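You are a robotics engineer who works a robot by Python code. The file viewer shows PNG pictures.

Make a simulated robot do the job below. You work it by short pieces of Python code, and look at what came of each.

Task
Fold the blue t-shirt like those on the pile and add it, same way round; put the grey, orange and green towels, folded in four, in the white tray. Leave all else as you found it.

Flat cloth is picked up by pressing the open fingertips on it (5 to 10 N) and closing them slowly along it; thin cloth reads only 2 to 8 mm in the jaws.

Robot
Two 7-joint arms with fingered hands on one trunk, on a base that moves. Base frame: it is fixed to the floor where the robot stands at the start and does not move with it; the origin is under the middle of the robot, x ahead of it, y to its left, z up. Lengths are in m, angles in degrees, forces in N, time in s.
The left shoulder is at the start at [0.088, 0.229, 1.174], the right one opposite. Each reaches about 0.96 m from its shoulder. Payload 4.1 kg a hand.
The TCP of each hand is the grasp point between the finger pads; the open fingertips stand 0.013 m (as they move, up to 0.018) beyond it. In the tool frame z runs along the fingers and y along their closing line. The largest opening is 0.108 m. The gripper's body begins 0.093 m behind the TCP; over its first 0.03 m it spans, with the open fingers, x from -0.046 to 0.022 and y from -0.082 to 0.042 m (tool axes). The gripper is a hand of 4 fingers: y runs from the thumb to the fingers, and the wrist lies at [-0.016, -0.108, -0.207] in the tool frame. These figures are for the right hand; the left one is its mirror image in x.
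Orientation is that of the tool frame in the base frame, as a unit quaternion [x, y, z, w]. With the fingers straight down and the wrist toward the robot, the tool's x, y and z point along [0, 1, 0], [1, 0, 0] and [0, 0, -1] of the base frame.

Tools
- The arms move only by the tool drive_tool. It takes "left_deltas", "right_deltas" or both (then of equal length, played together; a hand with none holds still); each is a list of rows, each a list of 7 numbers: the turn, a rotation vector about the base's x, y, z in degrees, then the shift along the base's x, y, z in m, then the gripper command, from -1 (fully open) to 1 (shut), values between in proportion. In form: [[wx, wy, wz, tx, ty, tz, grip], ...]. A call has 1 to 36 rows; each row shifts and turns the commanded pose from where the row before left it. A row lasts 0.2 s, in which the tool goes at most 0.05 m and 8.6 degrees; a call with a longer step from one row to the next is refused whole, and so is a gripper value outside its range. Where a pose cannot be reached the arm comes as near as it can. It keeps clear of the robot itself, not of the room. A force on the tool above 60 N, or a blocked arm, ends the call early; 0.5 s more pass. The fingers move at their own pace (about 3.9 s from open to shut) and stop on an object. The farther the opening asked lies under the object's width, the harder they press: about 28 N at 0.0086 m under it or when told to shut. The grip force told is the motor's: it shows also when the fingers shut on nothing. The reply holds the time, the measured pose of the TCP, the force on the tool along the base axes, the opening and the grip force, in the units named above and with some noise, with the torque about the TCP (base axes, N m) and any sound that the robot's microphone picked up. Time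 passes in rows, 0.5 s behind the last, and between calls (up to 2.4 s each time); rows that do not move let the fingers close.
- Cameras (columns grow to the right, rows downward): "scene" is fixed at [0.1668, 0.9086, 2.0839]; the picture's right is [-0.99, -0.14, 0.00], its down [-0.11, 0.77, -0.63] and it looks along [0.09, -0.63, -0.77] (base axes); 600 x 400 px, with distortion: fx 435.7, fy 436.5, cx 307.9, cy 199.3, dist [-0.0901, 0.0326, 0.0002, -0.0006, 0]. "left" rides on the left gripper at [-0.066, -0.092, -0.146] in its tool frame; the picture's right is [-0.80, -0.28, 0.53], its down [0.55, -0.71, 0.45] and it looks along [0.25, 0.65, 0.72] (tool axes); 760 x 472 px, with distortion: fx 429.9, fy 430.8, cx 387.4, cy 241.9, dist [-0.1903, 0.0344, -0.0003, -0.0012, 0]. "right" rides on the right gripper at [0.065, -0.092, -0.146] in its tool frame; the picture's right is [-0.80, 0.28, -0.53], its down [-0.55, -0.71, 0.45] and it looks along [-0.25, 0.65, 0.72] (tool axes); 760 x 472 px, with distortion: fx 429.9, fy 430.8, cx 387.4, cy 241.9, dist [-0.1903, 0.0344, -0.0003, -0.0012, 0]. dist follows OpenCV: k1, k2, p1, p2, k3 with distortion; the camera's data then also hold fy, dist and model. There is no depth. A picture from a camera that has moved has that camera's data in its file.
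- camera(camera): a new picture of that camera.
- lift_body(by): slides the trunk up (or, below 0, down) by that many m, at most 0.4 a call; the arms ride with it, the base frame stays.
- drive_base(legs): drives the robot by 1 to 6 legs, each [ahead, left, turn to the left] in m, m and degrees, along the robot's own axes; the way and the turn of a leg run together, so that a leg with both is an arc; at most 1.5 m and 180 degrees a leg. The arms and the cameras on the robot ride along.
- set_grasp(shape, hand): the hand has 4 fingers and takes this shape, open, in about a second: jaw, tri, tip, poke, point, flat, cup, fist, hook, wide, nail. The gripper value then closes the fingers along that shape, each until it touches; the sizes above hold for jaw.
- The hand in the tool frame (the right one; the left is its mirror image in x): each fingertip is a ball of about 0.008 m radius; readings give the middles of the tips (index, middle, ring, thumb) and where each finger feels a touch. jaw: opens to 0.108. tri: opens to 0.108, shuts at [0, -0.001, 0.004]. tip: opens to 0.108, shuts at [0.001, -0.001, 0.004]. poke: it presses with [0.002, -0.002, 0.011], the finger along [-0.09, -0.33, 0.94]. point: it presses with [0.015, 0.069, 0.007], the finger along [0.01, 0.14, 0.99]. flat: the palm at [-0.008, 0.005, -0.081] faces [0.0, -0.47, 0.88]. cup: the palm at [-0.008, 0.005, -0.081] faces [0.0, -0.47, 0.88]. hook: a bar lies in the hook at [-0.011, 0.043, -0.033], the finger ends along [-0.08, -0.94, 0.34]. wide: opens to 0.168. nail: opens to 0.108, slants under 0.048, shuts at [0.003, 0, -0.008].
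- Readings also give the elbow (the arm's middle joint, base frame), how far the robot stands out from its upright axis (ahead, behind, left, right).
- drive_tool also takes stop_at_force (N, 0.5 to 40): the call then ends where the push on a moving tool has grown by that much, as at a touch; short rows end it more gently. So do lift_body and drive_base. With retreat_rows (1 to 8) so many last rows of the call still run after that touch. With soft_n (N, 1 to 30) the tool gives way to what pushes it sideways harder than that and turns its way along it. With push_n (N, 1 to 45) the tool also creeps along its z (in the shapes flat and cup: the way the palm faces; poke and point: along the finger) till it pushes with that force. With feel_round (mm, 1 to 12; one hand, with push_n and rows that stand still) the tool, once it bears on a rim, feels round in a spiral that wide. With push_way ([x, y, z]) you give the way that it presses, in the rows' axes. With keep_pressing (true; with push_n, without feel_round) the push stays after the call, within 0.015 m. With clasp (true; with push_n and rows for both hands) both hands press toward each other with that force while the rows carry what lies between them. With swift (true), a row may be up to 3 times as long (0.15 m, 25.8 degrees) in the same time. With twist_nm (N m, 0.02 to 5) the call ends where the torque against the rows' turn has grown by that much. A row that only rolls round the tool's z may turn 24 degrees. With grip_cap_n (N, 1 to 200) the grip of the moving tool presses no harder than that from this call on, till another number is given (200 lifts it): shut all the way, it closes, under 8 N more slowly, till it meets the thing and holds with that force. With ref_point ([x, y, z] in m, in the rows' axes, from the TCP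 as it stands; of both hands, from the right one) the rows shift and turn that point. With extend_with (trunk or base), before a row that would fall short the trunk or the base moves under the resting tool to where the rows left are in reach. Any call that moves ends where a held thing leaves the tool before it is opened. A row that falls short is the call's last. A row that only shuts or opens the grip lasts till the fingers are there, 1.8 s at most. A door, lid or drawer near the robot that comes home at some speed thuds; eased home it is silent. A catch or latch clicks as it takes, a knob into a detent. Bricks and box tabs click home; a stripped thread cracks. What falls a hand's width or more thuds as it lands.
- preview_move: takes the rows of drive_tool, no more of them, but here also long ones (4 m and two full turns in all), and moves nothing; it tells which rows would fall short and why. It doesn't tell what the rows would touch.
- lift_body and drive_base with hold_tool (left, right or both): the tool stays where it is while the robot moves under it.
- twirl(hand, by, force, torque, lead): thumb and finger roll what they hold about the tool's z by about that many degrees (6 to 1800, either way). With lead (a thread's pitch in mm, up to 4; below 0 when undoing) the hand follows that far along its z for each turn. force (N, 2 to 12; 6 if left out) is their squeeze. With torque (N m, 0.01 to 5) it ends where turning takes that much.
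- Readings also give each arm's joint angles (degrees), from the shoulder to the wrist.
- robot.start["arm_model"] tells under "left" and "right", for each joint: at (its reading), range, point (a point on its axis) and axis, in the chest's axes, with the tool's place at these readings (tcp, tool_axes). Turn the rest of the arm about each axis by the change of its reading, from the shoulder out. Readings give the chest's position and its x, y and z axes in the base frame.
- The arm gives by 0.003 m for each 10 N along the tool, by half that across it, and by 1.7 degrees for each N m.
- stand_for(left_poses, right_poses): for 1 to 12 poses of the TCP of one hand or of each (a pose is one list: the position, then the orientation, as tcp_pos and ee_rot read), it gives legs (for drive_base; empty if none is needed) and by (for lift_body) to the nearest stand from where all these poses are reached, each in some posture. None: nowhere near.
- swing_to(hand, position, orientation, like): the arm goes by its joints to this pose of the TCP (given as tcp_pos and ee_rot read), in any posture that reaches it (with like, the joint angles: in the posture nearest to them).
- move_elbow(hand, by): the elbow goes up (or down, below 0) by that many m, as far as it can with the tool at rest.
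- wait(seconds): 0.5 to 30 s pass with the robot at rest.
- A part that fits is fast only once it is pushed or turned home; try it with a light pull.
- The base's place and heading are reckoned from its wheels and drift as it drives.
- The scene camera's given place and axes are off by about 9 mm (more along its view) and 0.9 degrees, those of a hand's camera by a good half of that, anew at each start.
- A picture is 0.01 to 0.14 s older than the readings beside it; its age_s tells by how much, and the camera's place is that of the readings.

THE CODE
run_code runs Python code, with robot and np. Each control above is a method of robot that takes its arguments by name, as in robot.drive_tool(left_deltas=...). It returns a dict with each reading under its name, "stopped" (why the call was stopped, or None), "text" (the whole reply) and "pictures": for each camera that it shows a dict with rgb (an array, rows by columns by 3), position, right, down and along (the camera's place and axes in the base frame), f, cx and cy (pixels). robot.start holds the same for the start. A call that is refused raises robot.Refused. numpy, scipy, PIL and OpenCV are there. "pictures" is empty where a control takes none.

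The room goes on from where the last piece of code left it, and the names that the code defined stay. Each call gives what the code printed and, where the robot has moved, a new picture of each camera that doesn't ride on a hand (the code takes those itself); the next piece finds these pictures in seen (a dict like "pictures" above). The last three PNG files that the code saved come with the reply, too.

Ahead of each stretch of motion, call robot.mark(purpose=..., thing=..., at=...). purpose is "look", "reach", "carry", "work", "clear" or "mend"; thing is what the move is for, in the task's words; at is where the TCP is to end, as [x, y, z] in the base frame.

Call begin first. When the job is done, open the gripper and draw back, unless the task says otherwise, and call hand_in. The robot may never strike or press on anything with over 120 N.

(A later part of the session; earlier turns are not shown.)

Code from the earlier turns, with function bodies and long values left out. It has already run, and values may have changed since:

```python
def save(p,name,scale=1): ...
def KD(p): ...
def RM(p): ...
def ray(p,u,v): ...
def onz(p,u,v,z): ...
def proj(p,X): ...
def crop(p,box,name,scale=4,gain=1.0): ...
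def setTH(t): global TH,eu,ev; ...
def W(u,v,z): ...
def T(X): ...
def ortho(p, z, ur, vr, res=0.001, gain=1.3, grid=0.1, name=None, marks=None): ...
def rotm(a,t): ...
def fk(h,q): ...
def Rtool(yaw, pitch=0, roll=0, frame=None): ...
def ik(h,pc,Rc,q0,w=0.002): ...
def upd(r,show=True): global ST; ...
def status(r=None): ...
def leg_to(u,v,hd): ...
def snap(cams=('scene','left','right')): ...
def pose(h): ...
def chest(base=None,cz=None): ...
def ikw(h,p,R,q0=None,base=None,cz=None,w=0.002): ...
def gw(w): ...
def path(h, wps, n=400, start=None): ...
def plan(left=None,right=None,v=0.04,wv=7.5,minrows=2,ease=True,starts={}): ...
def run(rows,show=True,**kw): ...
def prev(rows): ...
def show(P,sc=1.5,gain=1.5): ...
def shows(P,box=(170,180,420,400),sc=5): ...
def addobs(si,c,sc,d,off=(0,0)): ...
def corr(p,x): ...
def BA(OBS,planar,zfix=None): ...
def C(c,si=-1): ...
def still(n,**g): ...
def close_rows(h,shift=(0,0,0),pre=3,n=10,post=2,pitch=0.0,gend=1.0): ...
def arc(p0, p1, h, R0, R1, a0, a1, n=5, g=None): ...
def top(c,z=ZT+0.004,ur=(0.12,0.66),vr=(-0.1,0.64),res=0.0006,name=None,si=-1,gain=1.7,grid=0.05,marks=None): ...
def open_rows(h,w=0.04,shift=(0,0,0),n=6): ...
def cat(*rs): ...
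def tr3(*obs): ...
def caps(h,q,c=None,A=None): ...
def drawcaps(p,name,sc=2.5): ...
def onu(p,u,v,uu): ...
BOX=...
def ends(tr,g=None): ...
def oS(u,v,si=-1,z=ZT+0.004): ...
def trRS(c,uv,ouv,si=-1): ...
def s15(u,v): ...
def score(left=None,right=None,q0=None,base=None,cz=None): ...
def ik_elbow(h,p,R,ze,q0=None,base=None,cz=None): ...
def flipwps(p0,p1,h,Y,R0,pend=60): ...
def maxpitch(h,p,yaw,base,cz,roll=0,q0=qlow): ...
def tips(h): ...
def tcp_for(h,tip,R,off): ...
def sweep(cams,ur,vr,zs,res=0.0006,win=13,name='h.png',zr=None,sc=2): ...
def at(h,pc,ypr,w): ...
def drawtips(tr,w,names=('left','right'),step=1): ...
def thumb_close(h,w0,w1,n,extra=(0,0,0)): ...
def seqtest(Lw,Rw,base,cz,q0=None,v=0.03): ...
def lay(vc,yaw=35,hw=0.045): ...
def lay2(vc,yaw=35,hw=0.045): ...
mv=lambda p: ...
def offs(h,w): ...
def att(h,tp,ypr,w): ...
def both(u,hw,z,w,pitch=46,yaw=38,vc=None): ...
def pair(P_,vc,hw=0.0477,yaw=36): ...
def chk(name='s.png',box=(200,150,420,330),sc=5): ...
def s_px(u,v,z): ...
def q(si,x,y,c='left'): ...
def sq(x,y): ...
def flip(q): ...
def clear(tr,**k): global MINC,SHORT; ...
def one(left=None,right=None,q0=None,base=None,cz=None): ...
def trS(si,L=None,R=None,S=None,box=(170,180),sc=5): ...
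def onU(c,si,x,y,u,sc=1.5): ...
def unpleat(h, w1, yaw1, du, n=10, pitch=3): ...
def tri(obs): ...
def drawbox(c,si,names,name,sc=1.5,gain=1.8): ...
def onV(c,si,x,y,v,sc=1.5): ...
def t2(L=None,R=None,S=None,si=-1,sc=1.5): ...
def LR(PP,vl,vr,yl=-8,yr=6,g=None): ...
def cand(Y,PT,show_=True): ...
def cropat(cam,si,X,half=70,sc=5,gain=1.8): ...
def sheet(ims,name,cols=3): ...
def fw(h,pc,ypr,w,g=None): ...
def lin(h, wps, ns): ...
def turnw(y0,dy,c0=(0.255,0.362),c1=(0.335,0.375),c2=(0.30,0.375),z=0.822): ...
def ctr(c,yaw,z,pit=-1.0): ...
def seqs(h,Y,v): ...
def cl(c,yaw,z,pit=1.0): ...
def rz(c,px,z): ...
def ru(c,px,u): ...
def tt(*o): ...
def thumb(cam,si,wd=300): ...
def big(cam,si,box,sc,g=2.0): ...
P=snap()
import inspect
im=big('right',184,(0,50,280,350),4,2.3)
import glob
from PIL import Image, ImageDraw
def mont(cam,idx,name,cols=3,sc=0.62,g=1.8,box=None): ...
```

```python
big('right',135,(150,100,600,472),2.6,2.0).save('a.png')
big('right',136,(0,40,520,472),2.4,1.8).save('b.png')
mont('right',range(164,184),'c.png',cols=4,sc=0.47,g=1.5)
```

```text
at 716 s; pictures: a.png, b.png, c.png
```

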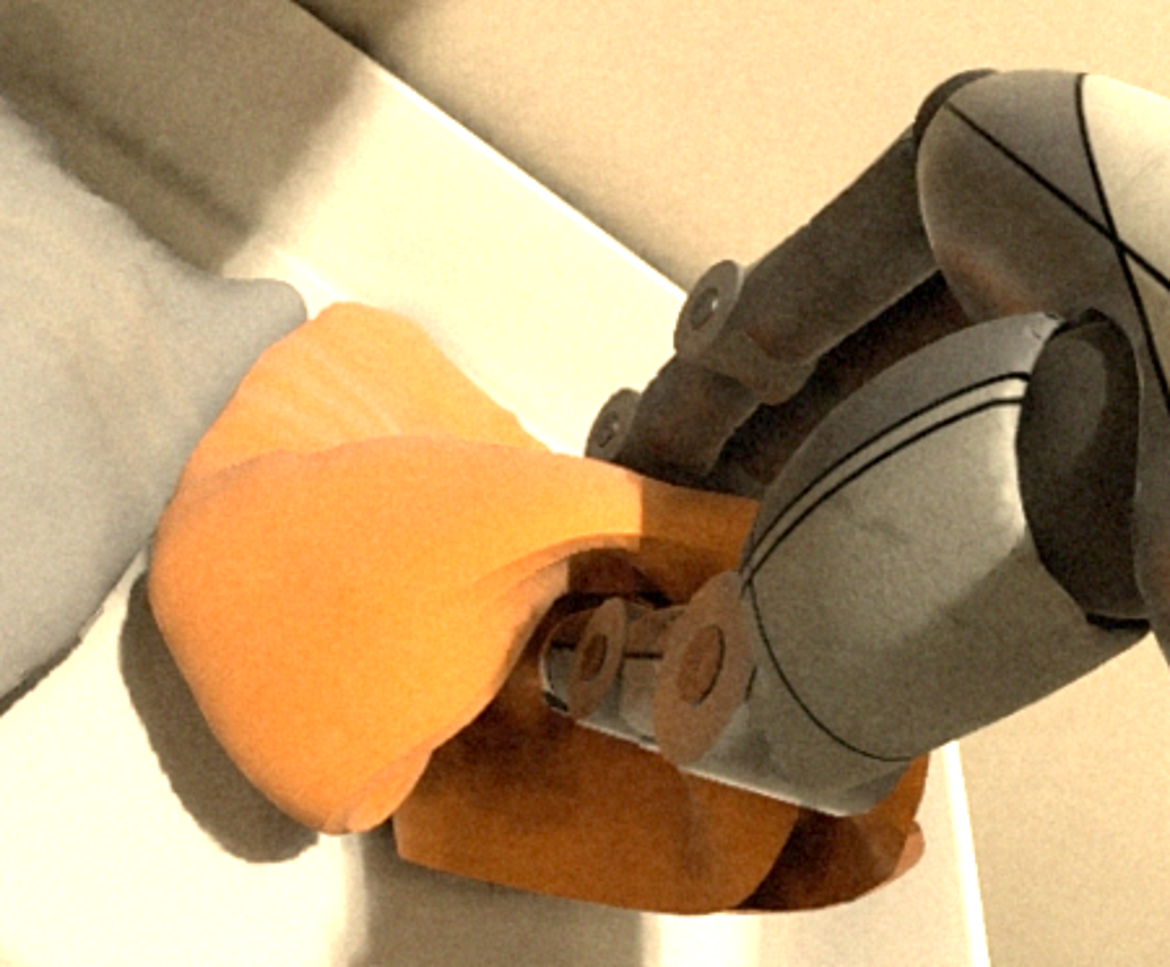

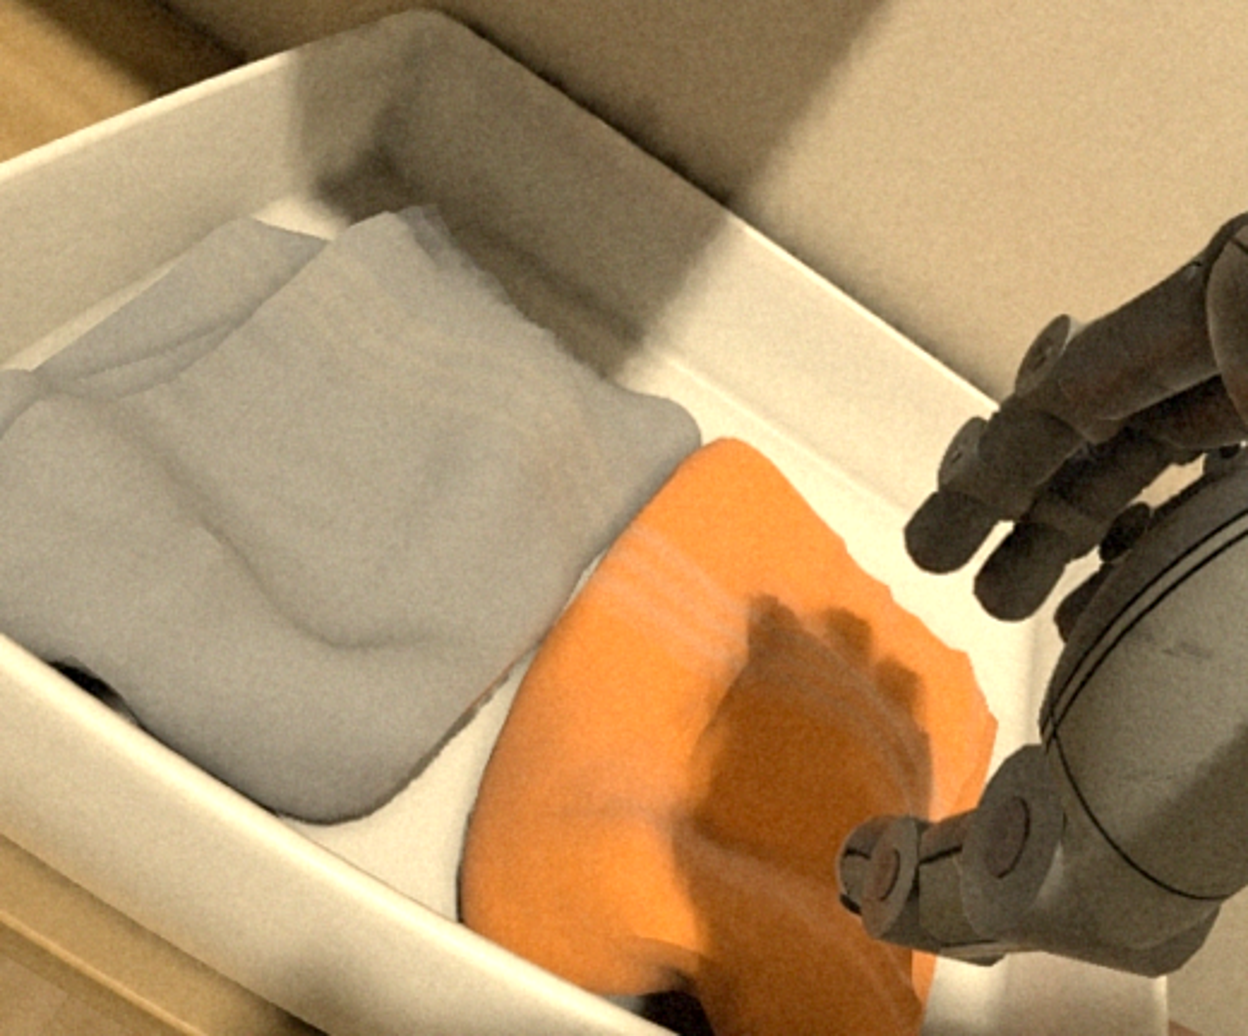

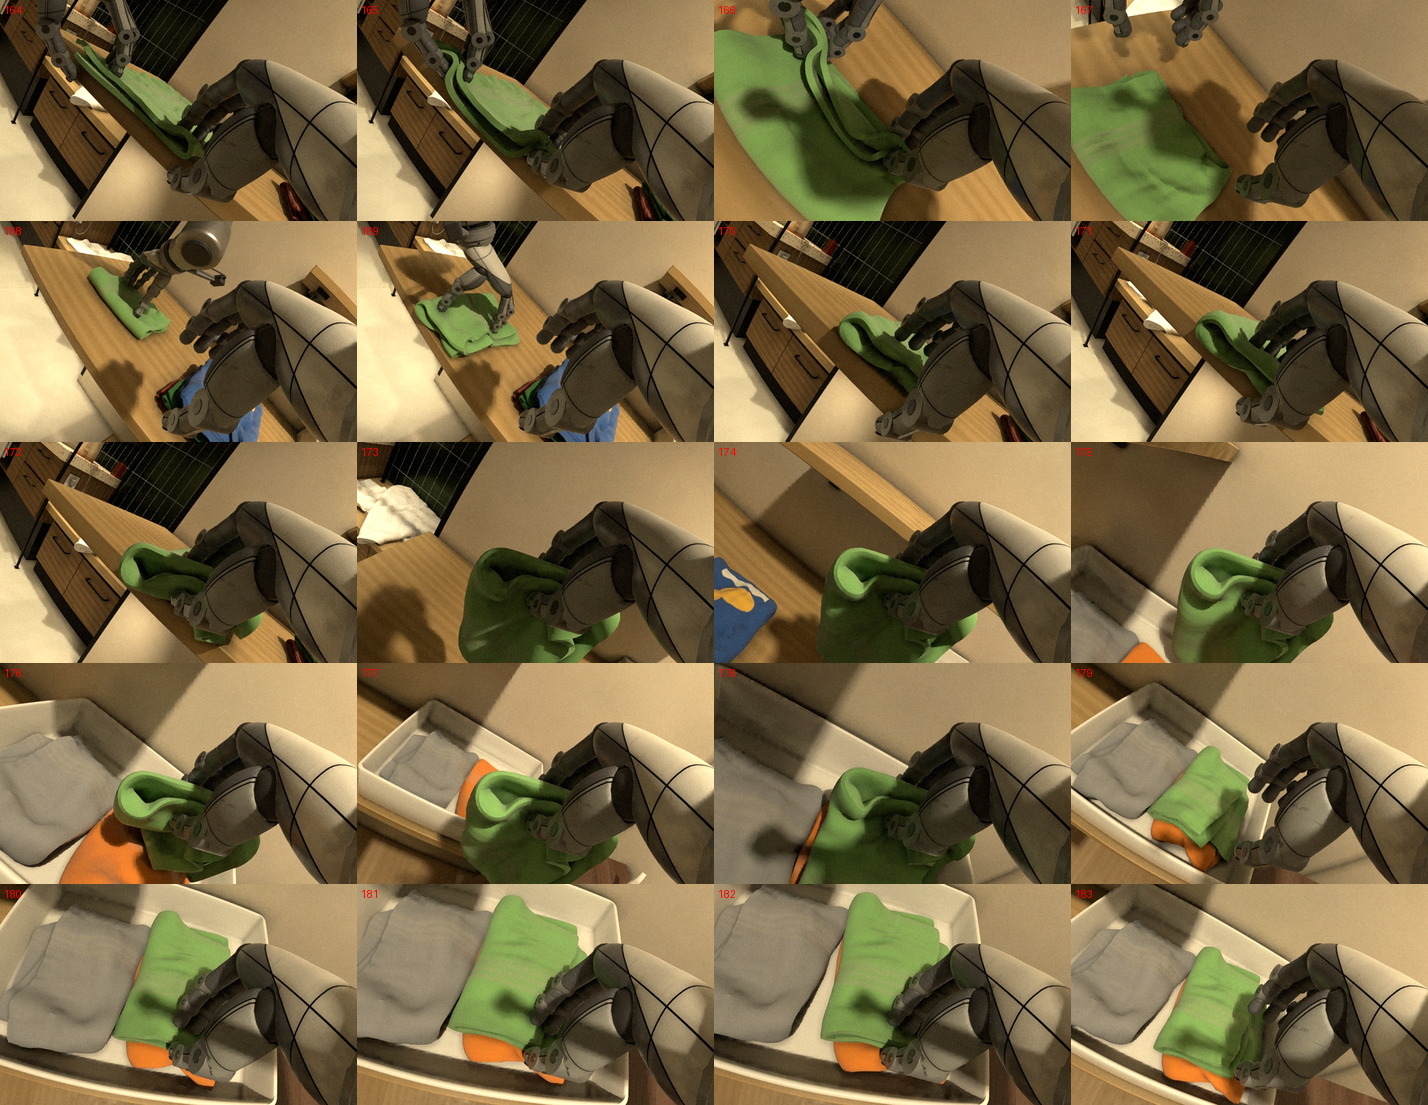

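```python
import cv2
def enh(cam,si,box,sc,lo=None,hi=None,ch=None,blur=0.7):
    a=np.asarray(C(cam,si)['rgb']).astype(np.float32)[box[1]:box[3],box[0]:box[2]]
    g=a.mean(2) if ch is None else a[...,ch]
    g=cv2.GaussianBlur(g,(0,0),blur)
    lo=np.percentile(g,2) if lo is None else lo; hi=np.percentile(g,98) if hi is None else hi
    g=np.clip((g-lo)/(hi-lo),0,1)*255
    return Image.fromarray(g.astype(np.uint8)).resize((int(g.shape[1]*sc),int(g.shape[0]*sc)),Image.BICUBIC)
enh('right',136,(180,200,450,472),4.2,ch=0,lo=70,hi=175).save('a.png')
big('right',136,(330,260,450,460),5.5,1.3).save('b.png')
mont('right',[132,133,134,135],'c.png',cols=2,sc=1.5,g=2.6,box=(150,200,600,472))
for i in [133,134,135,136,176,177]:
    print(i,np.round(T(np.array(C('right',i)['position'])),3))
```

```text
133 [0.097 0.345 1.136]
134 [ 0.132 -0.222  1.228]
135 [ 0.298 -0.411  1.011]
136 [ 0.237 -0.395  1.061]
176 [ 0.268 -0.42   1.03 ]
177 [ 0.116 -0.368  1.17 ]
at 716 s; pictures: a.png, b.png, c.png
```

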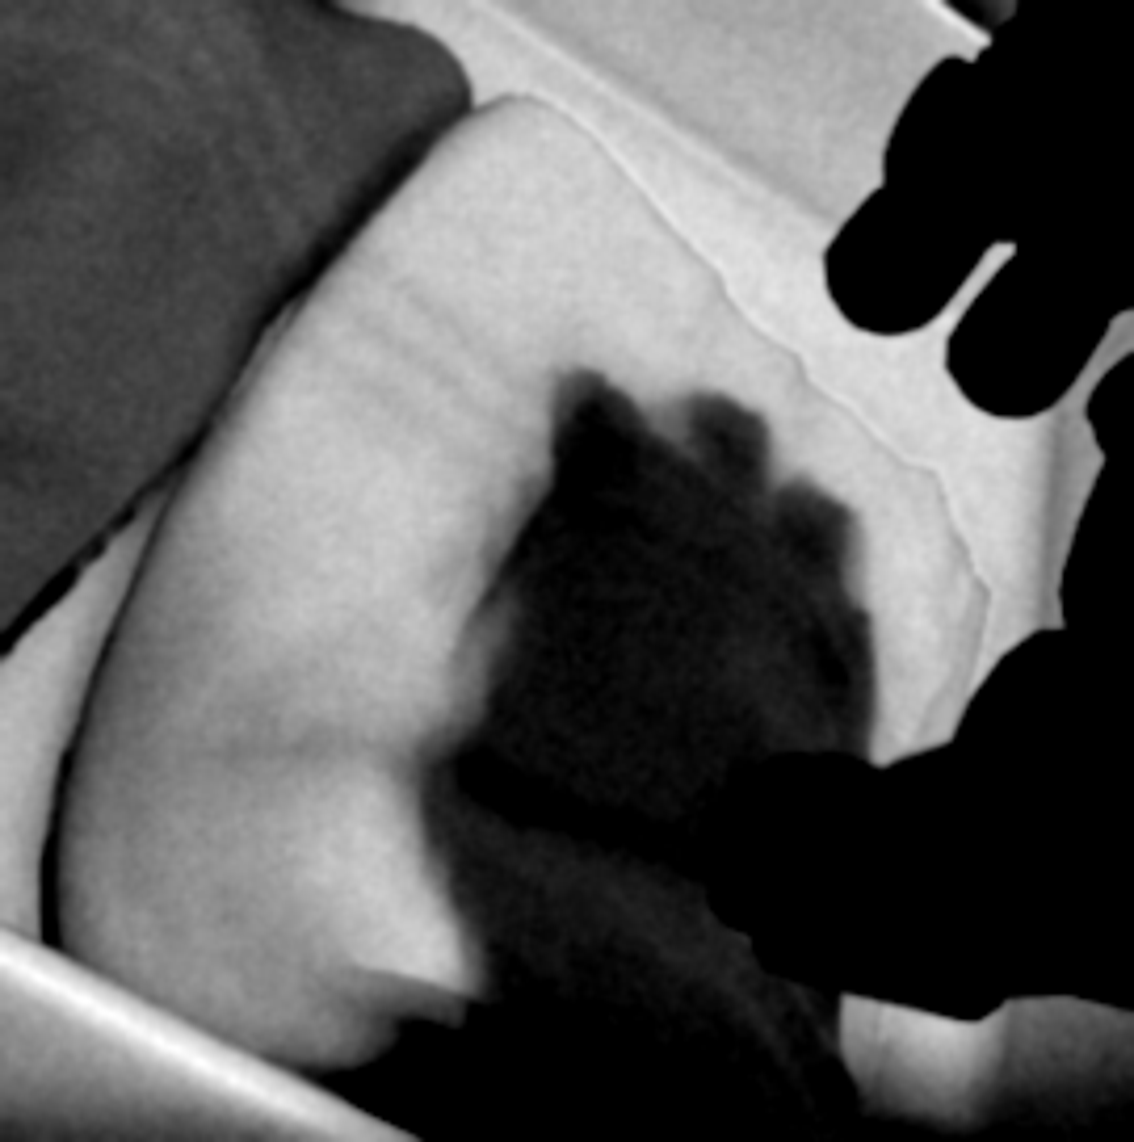

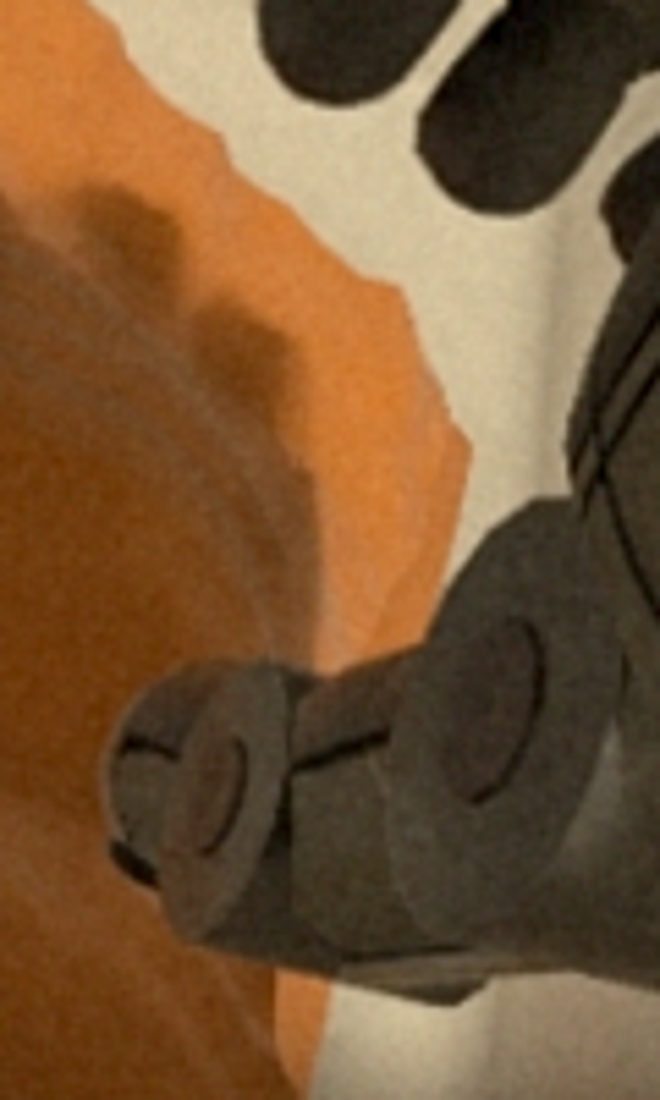

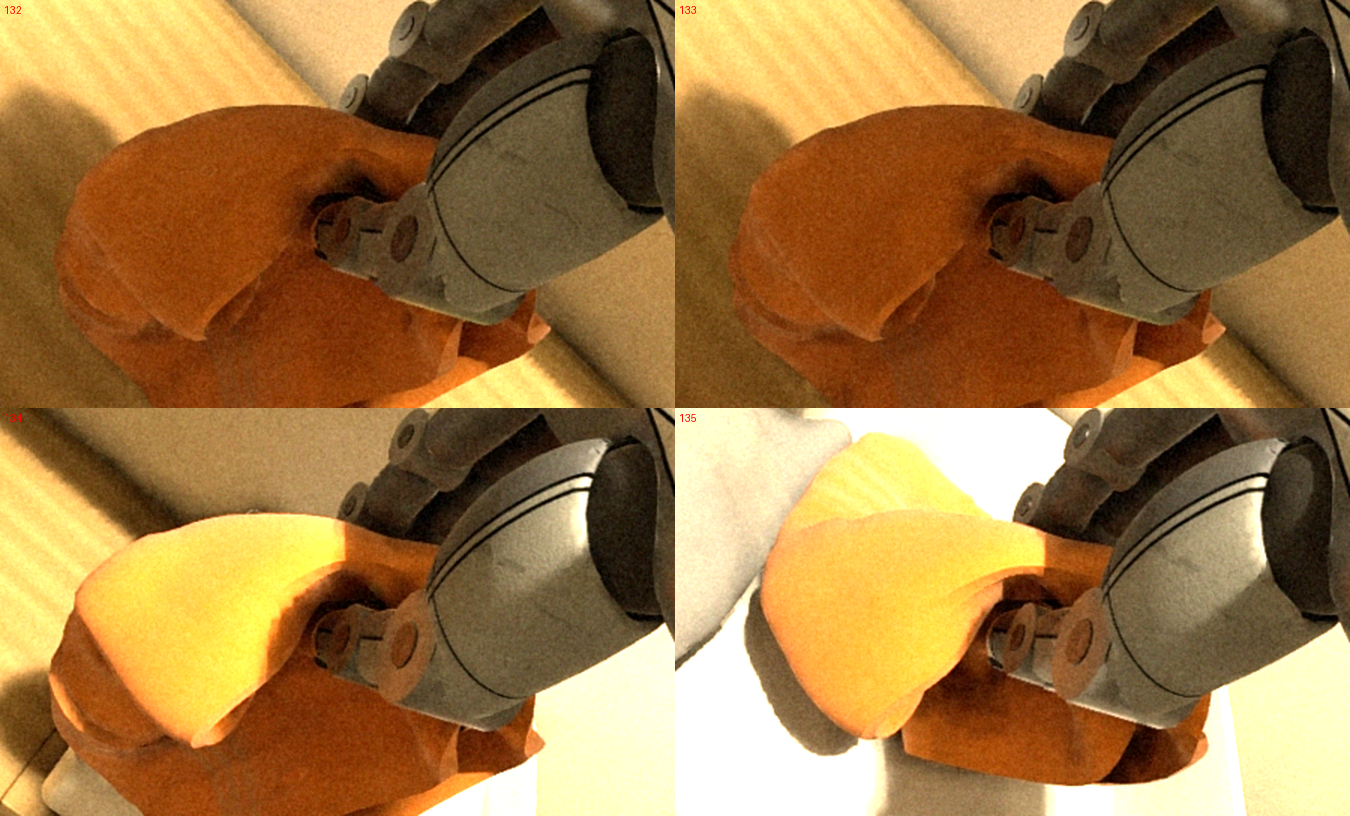

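```python
for i in range(178,185):
    c=C('right',i); print(i,np.round(T(np.array(c['position'])),4))
big('right',180,(0,40,420,380),3,1.9).save('a.png')
big('right',182,(280,0,640,330),3.4,1.5).save('b.png')
big('right',184,(170,110,460,472),3.2,1.6).save('c.png')
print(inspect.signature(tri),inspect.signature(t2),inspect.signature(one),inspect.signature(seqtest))
print(BOX)
print(tips('right'))
```

```text
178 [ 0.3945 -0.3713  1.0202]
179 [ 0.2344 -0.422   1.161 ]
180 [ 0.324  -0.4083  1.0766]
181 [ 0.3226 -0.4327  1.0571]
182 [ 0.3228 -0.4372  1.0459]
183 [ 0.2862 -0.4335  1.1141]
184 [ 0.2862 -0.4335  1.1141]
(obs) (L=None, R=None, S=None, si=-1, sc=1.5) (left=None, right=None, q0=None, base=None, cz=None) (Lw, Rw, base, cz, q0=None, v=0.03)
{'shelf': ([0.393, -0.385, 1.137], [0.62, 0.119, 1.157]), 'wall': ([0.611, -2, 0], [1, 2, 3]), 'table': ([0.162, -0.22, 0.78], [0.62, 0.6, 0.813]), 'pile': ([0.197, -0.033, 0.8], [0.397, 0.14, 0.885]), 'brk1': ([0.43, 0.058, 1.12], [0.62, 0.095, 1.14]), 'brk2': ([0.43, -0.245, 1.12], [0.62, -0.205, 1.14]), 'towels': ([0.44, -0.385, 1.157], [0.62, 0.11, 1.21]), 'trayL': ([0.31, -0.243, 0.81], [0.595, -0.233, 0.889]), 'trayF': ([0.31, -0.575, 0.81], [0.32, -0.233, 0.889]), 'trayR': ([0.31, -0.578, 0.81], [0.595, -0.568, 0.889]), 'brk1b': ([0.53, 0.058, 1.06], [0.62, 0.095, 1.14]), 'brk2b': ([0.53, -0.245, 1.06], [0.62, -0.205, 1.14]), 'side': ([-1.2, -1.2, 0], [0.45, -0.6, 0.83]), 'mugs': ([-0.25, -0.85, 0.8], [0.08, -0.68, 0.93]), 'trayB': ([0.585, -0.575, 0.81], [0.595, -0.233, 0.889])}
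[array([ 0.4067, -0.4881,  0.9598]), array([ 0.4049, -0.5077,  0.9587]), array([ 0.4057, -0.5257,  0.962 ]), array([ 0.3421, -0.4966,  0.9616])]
at 716 s; pictures: a.png, b.png, c.png
```

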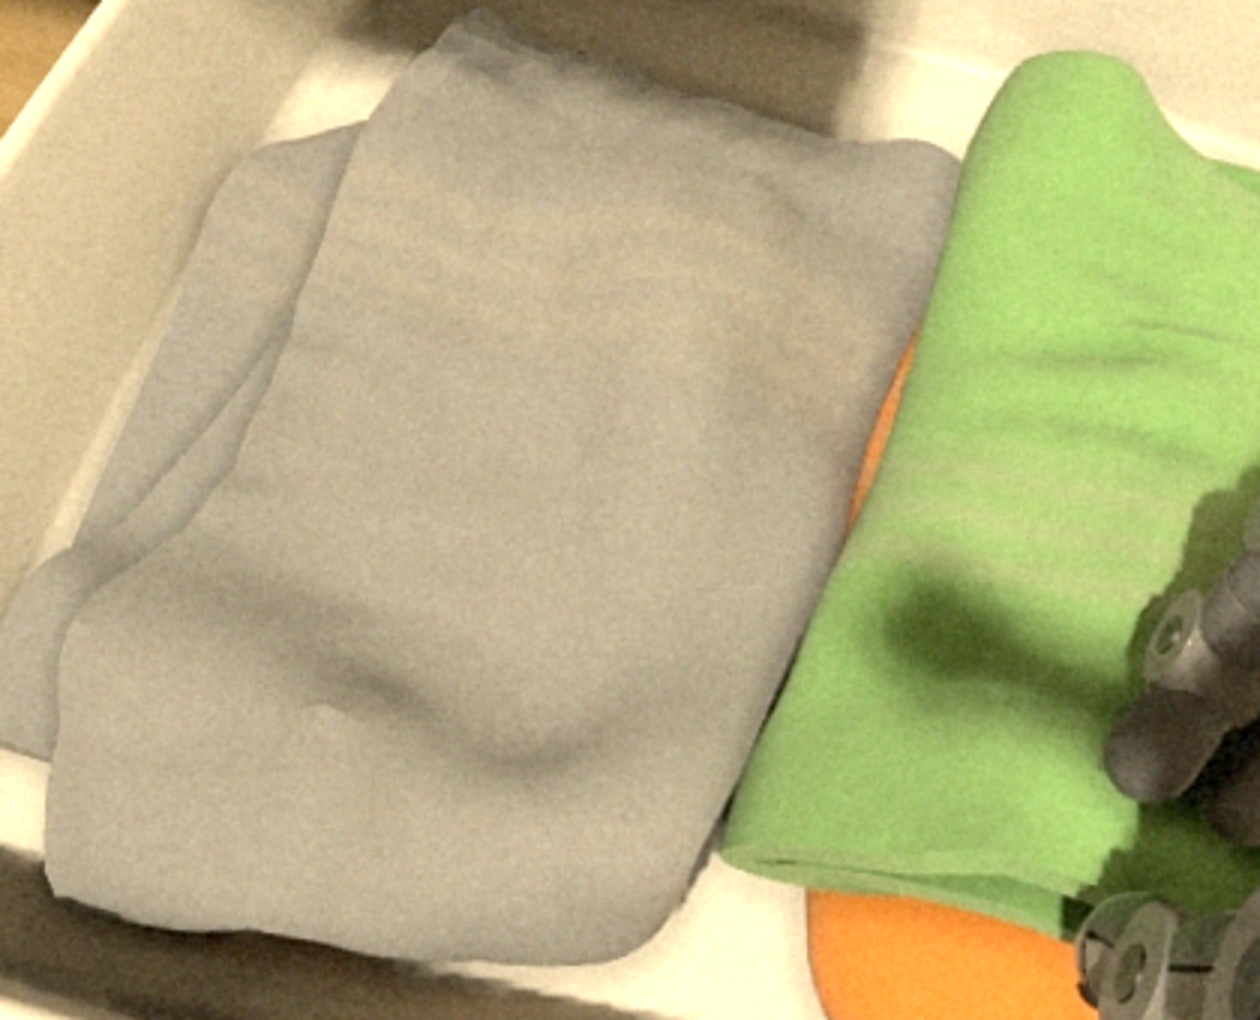

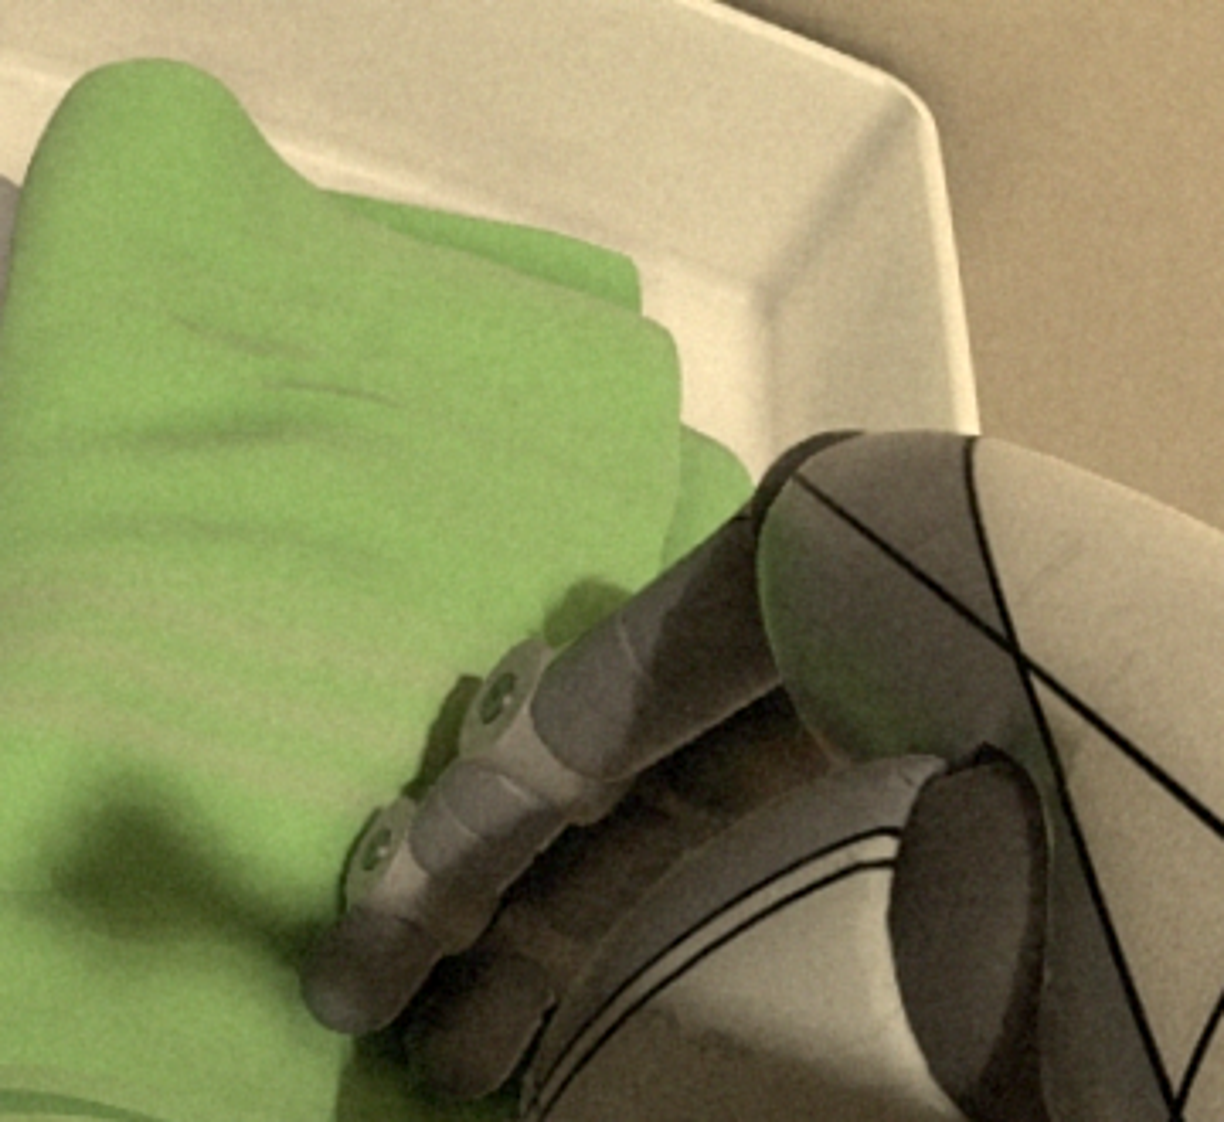

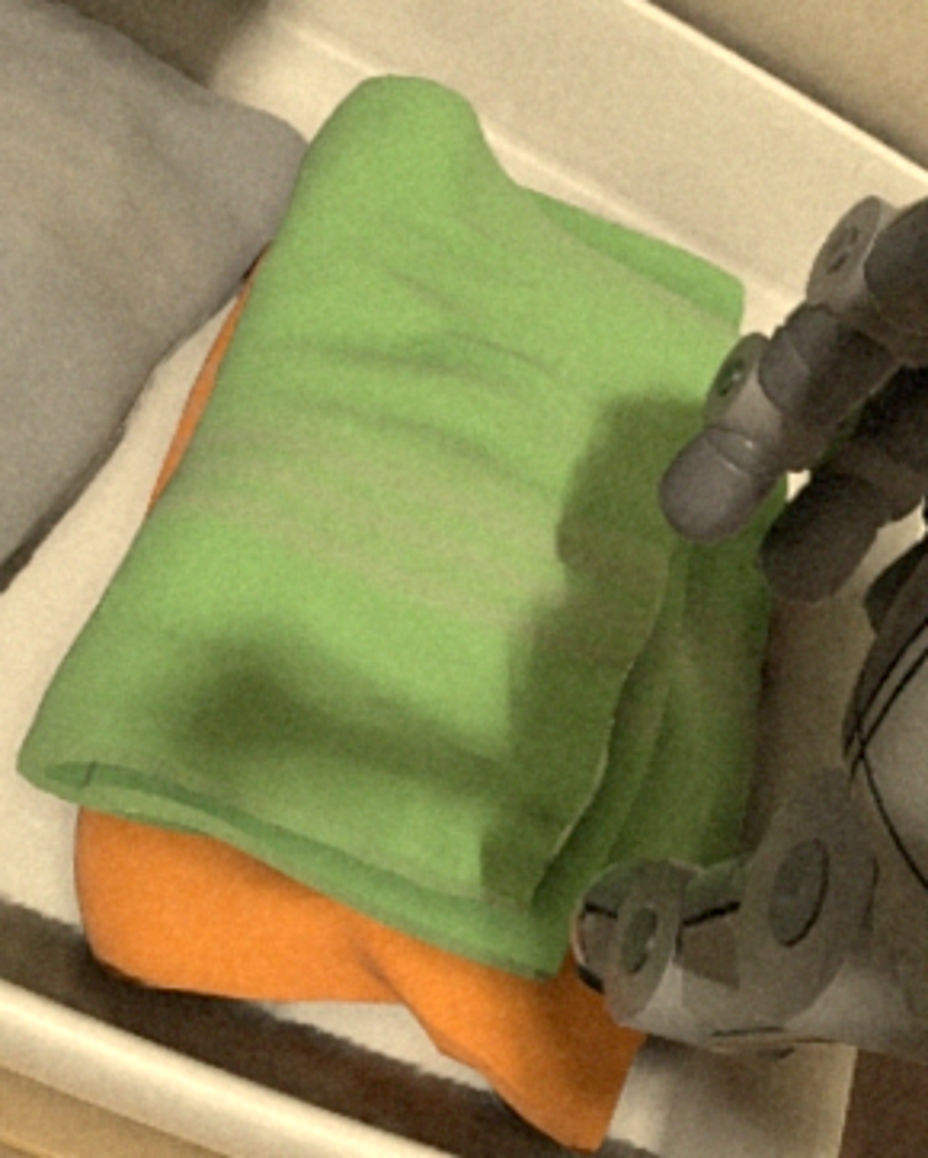

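```python
mont('right',range(84,108),'a.png',cols=4,sc=0.47,g=1.6)
mont('left',range(84,108),'b.png',cols=4,sc=0.47,g=1.6)
```

```text
at 716 s; pictures: a.png, b.png
```

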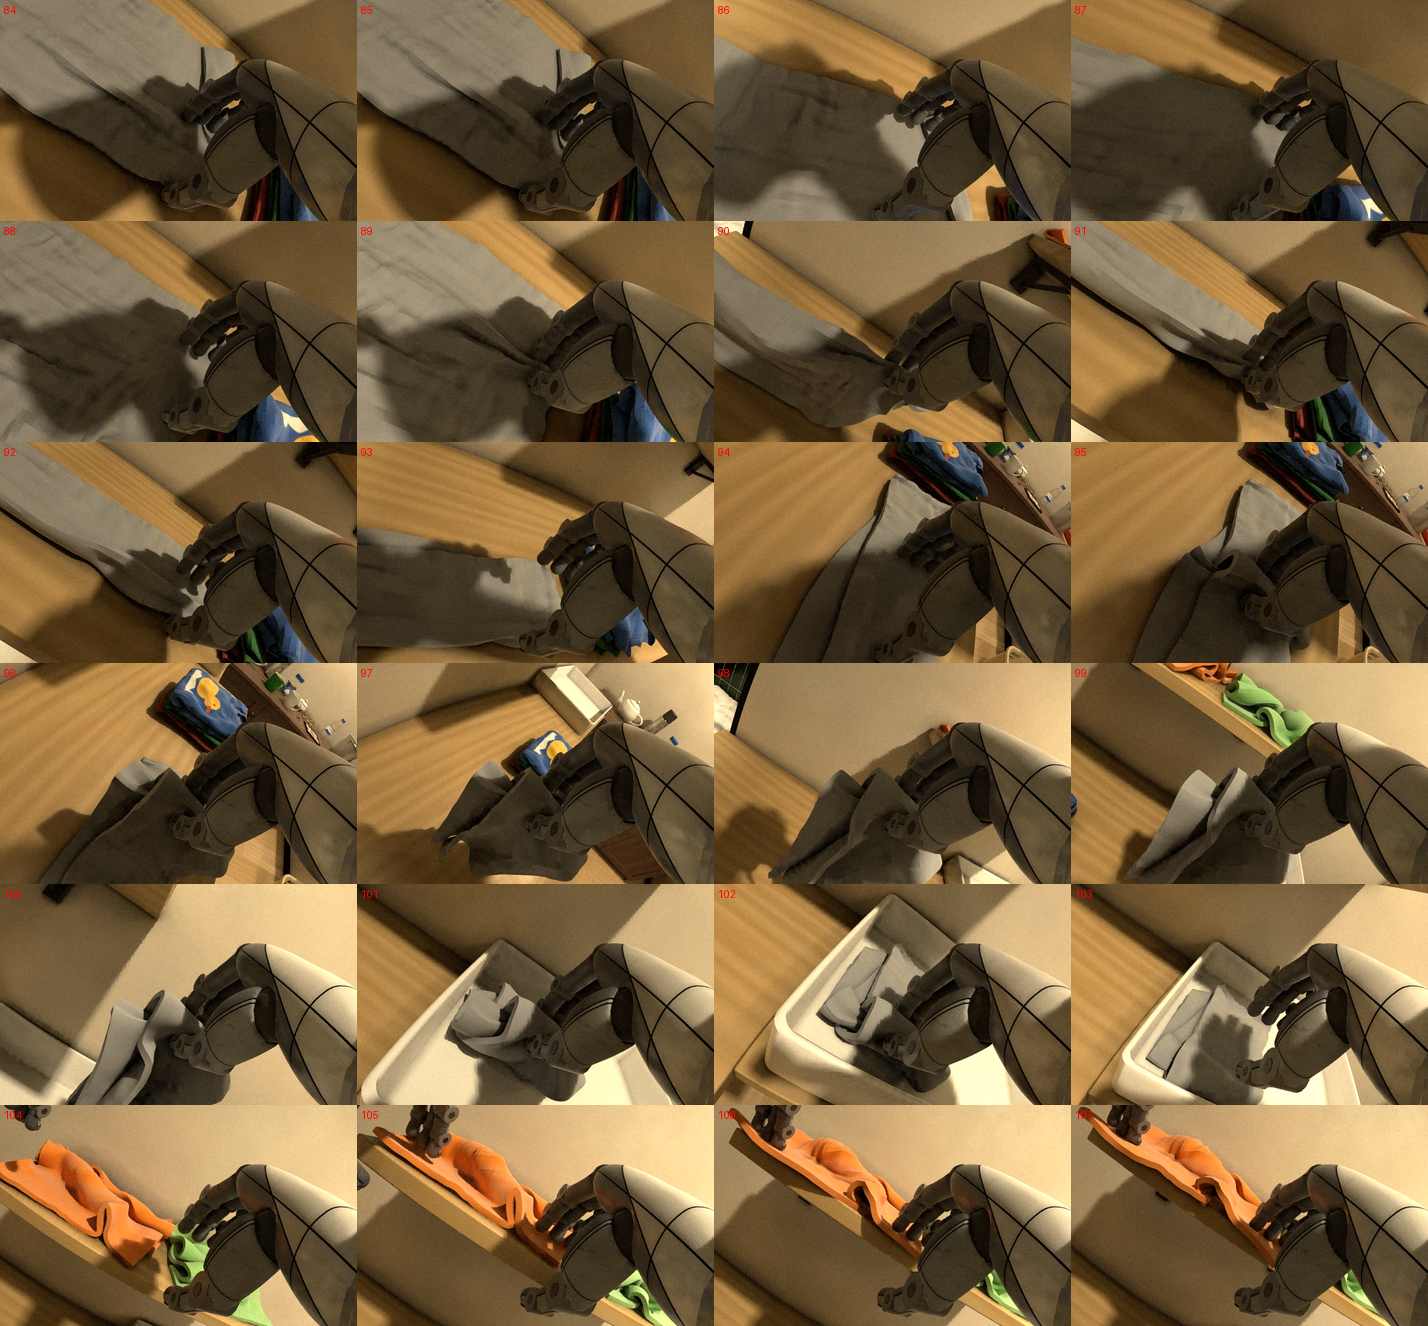

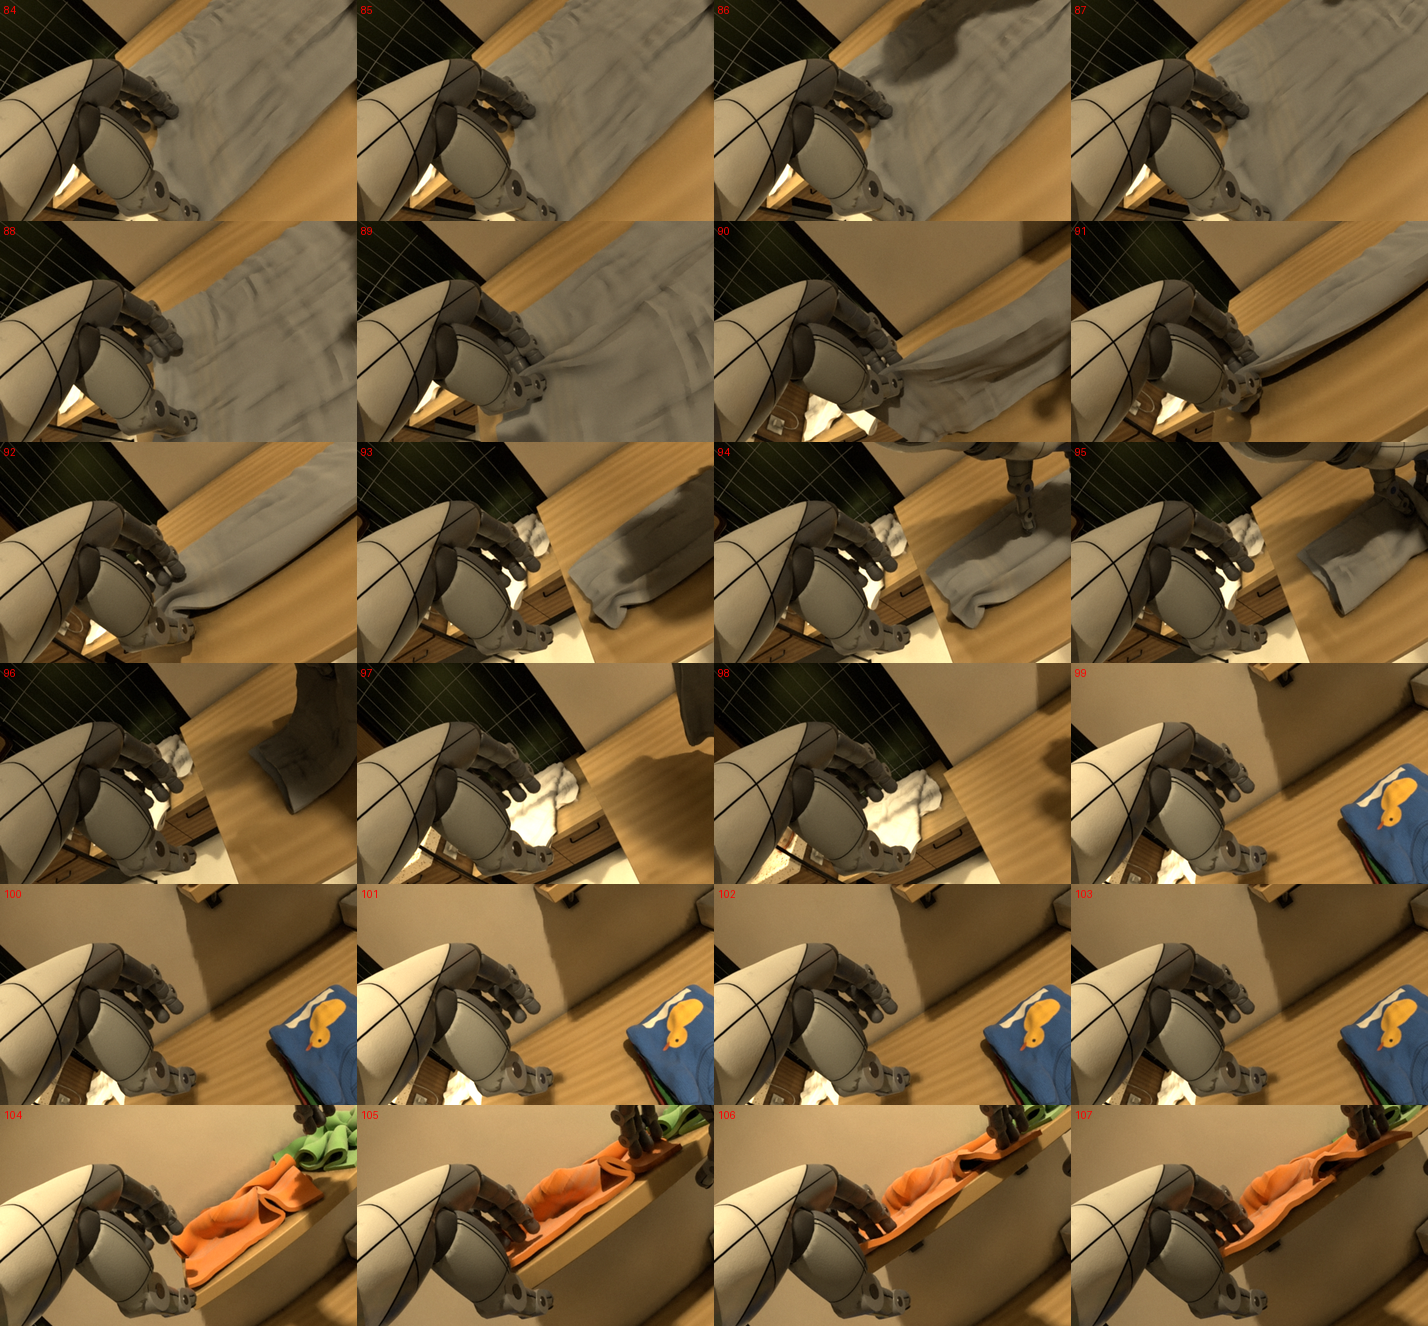

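```python
mont('right',[97,99,100,101],'a.png',cols=2,sc=1.6,g=2.6,box=(100,150,530,472))
mont('right',[102,103],'b.png',cols=2,sc=1.9,g=2.0,box=(90,70,460,472))
mont('left',[96,97],'c.png',cols=2,sc=2.2,g=3.5,box=(480,0,760,340))
```

```text
at 716 s; pictures: a.png, b.png, c.png
```

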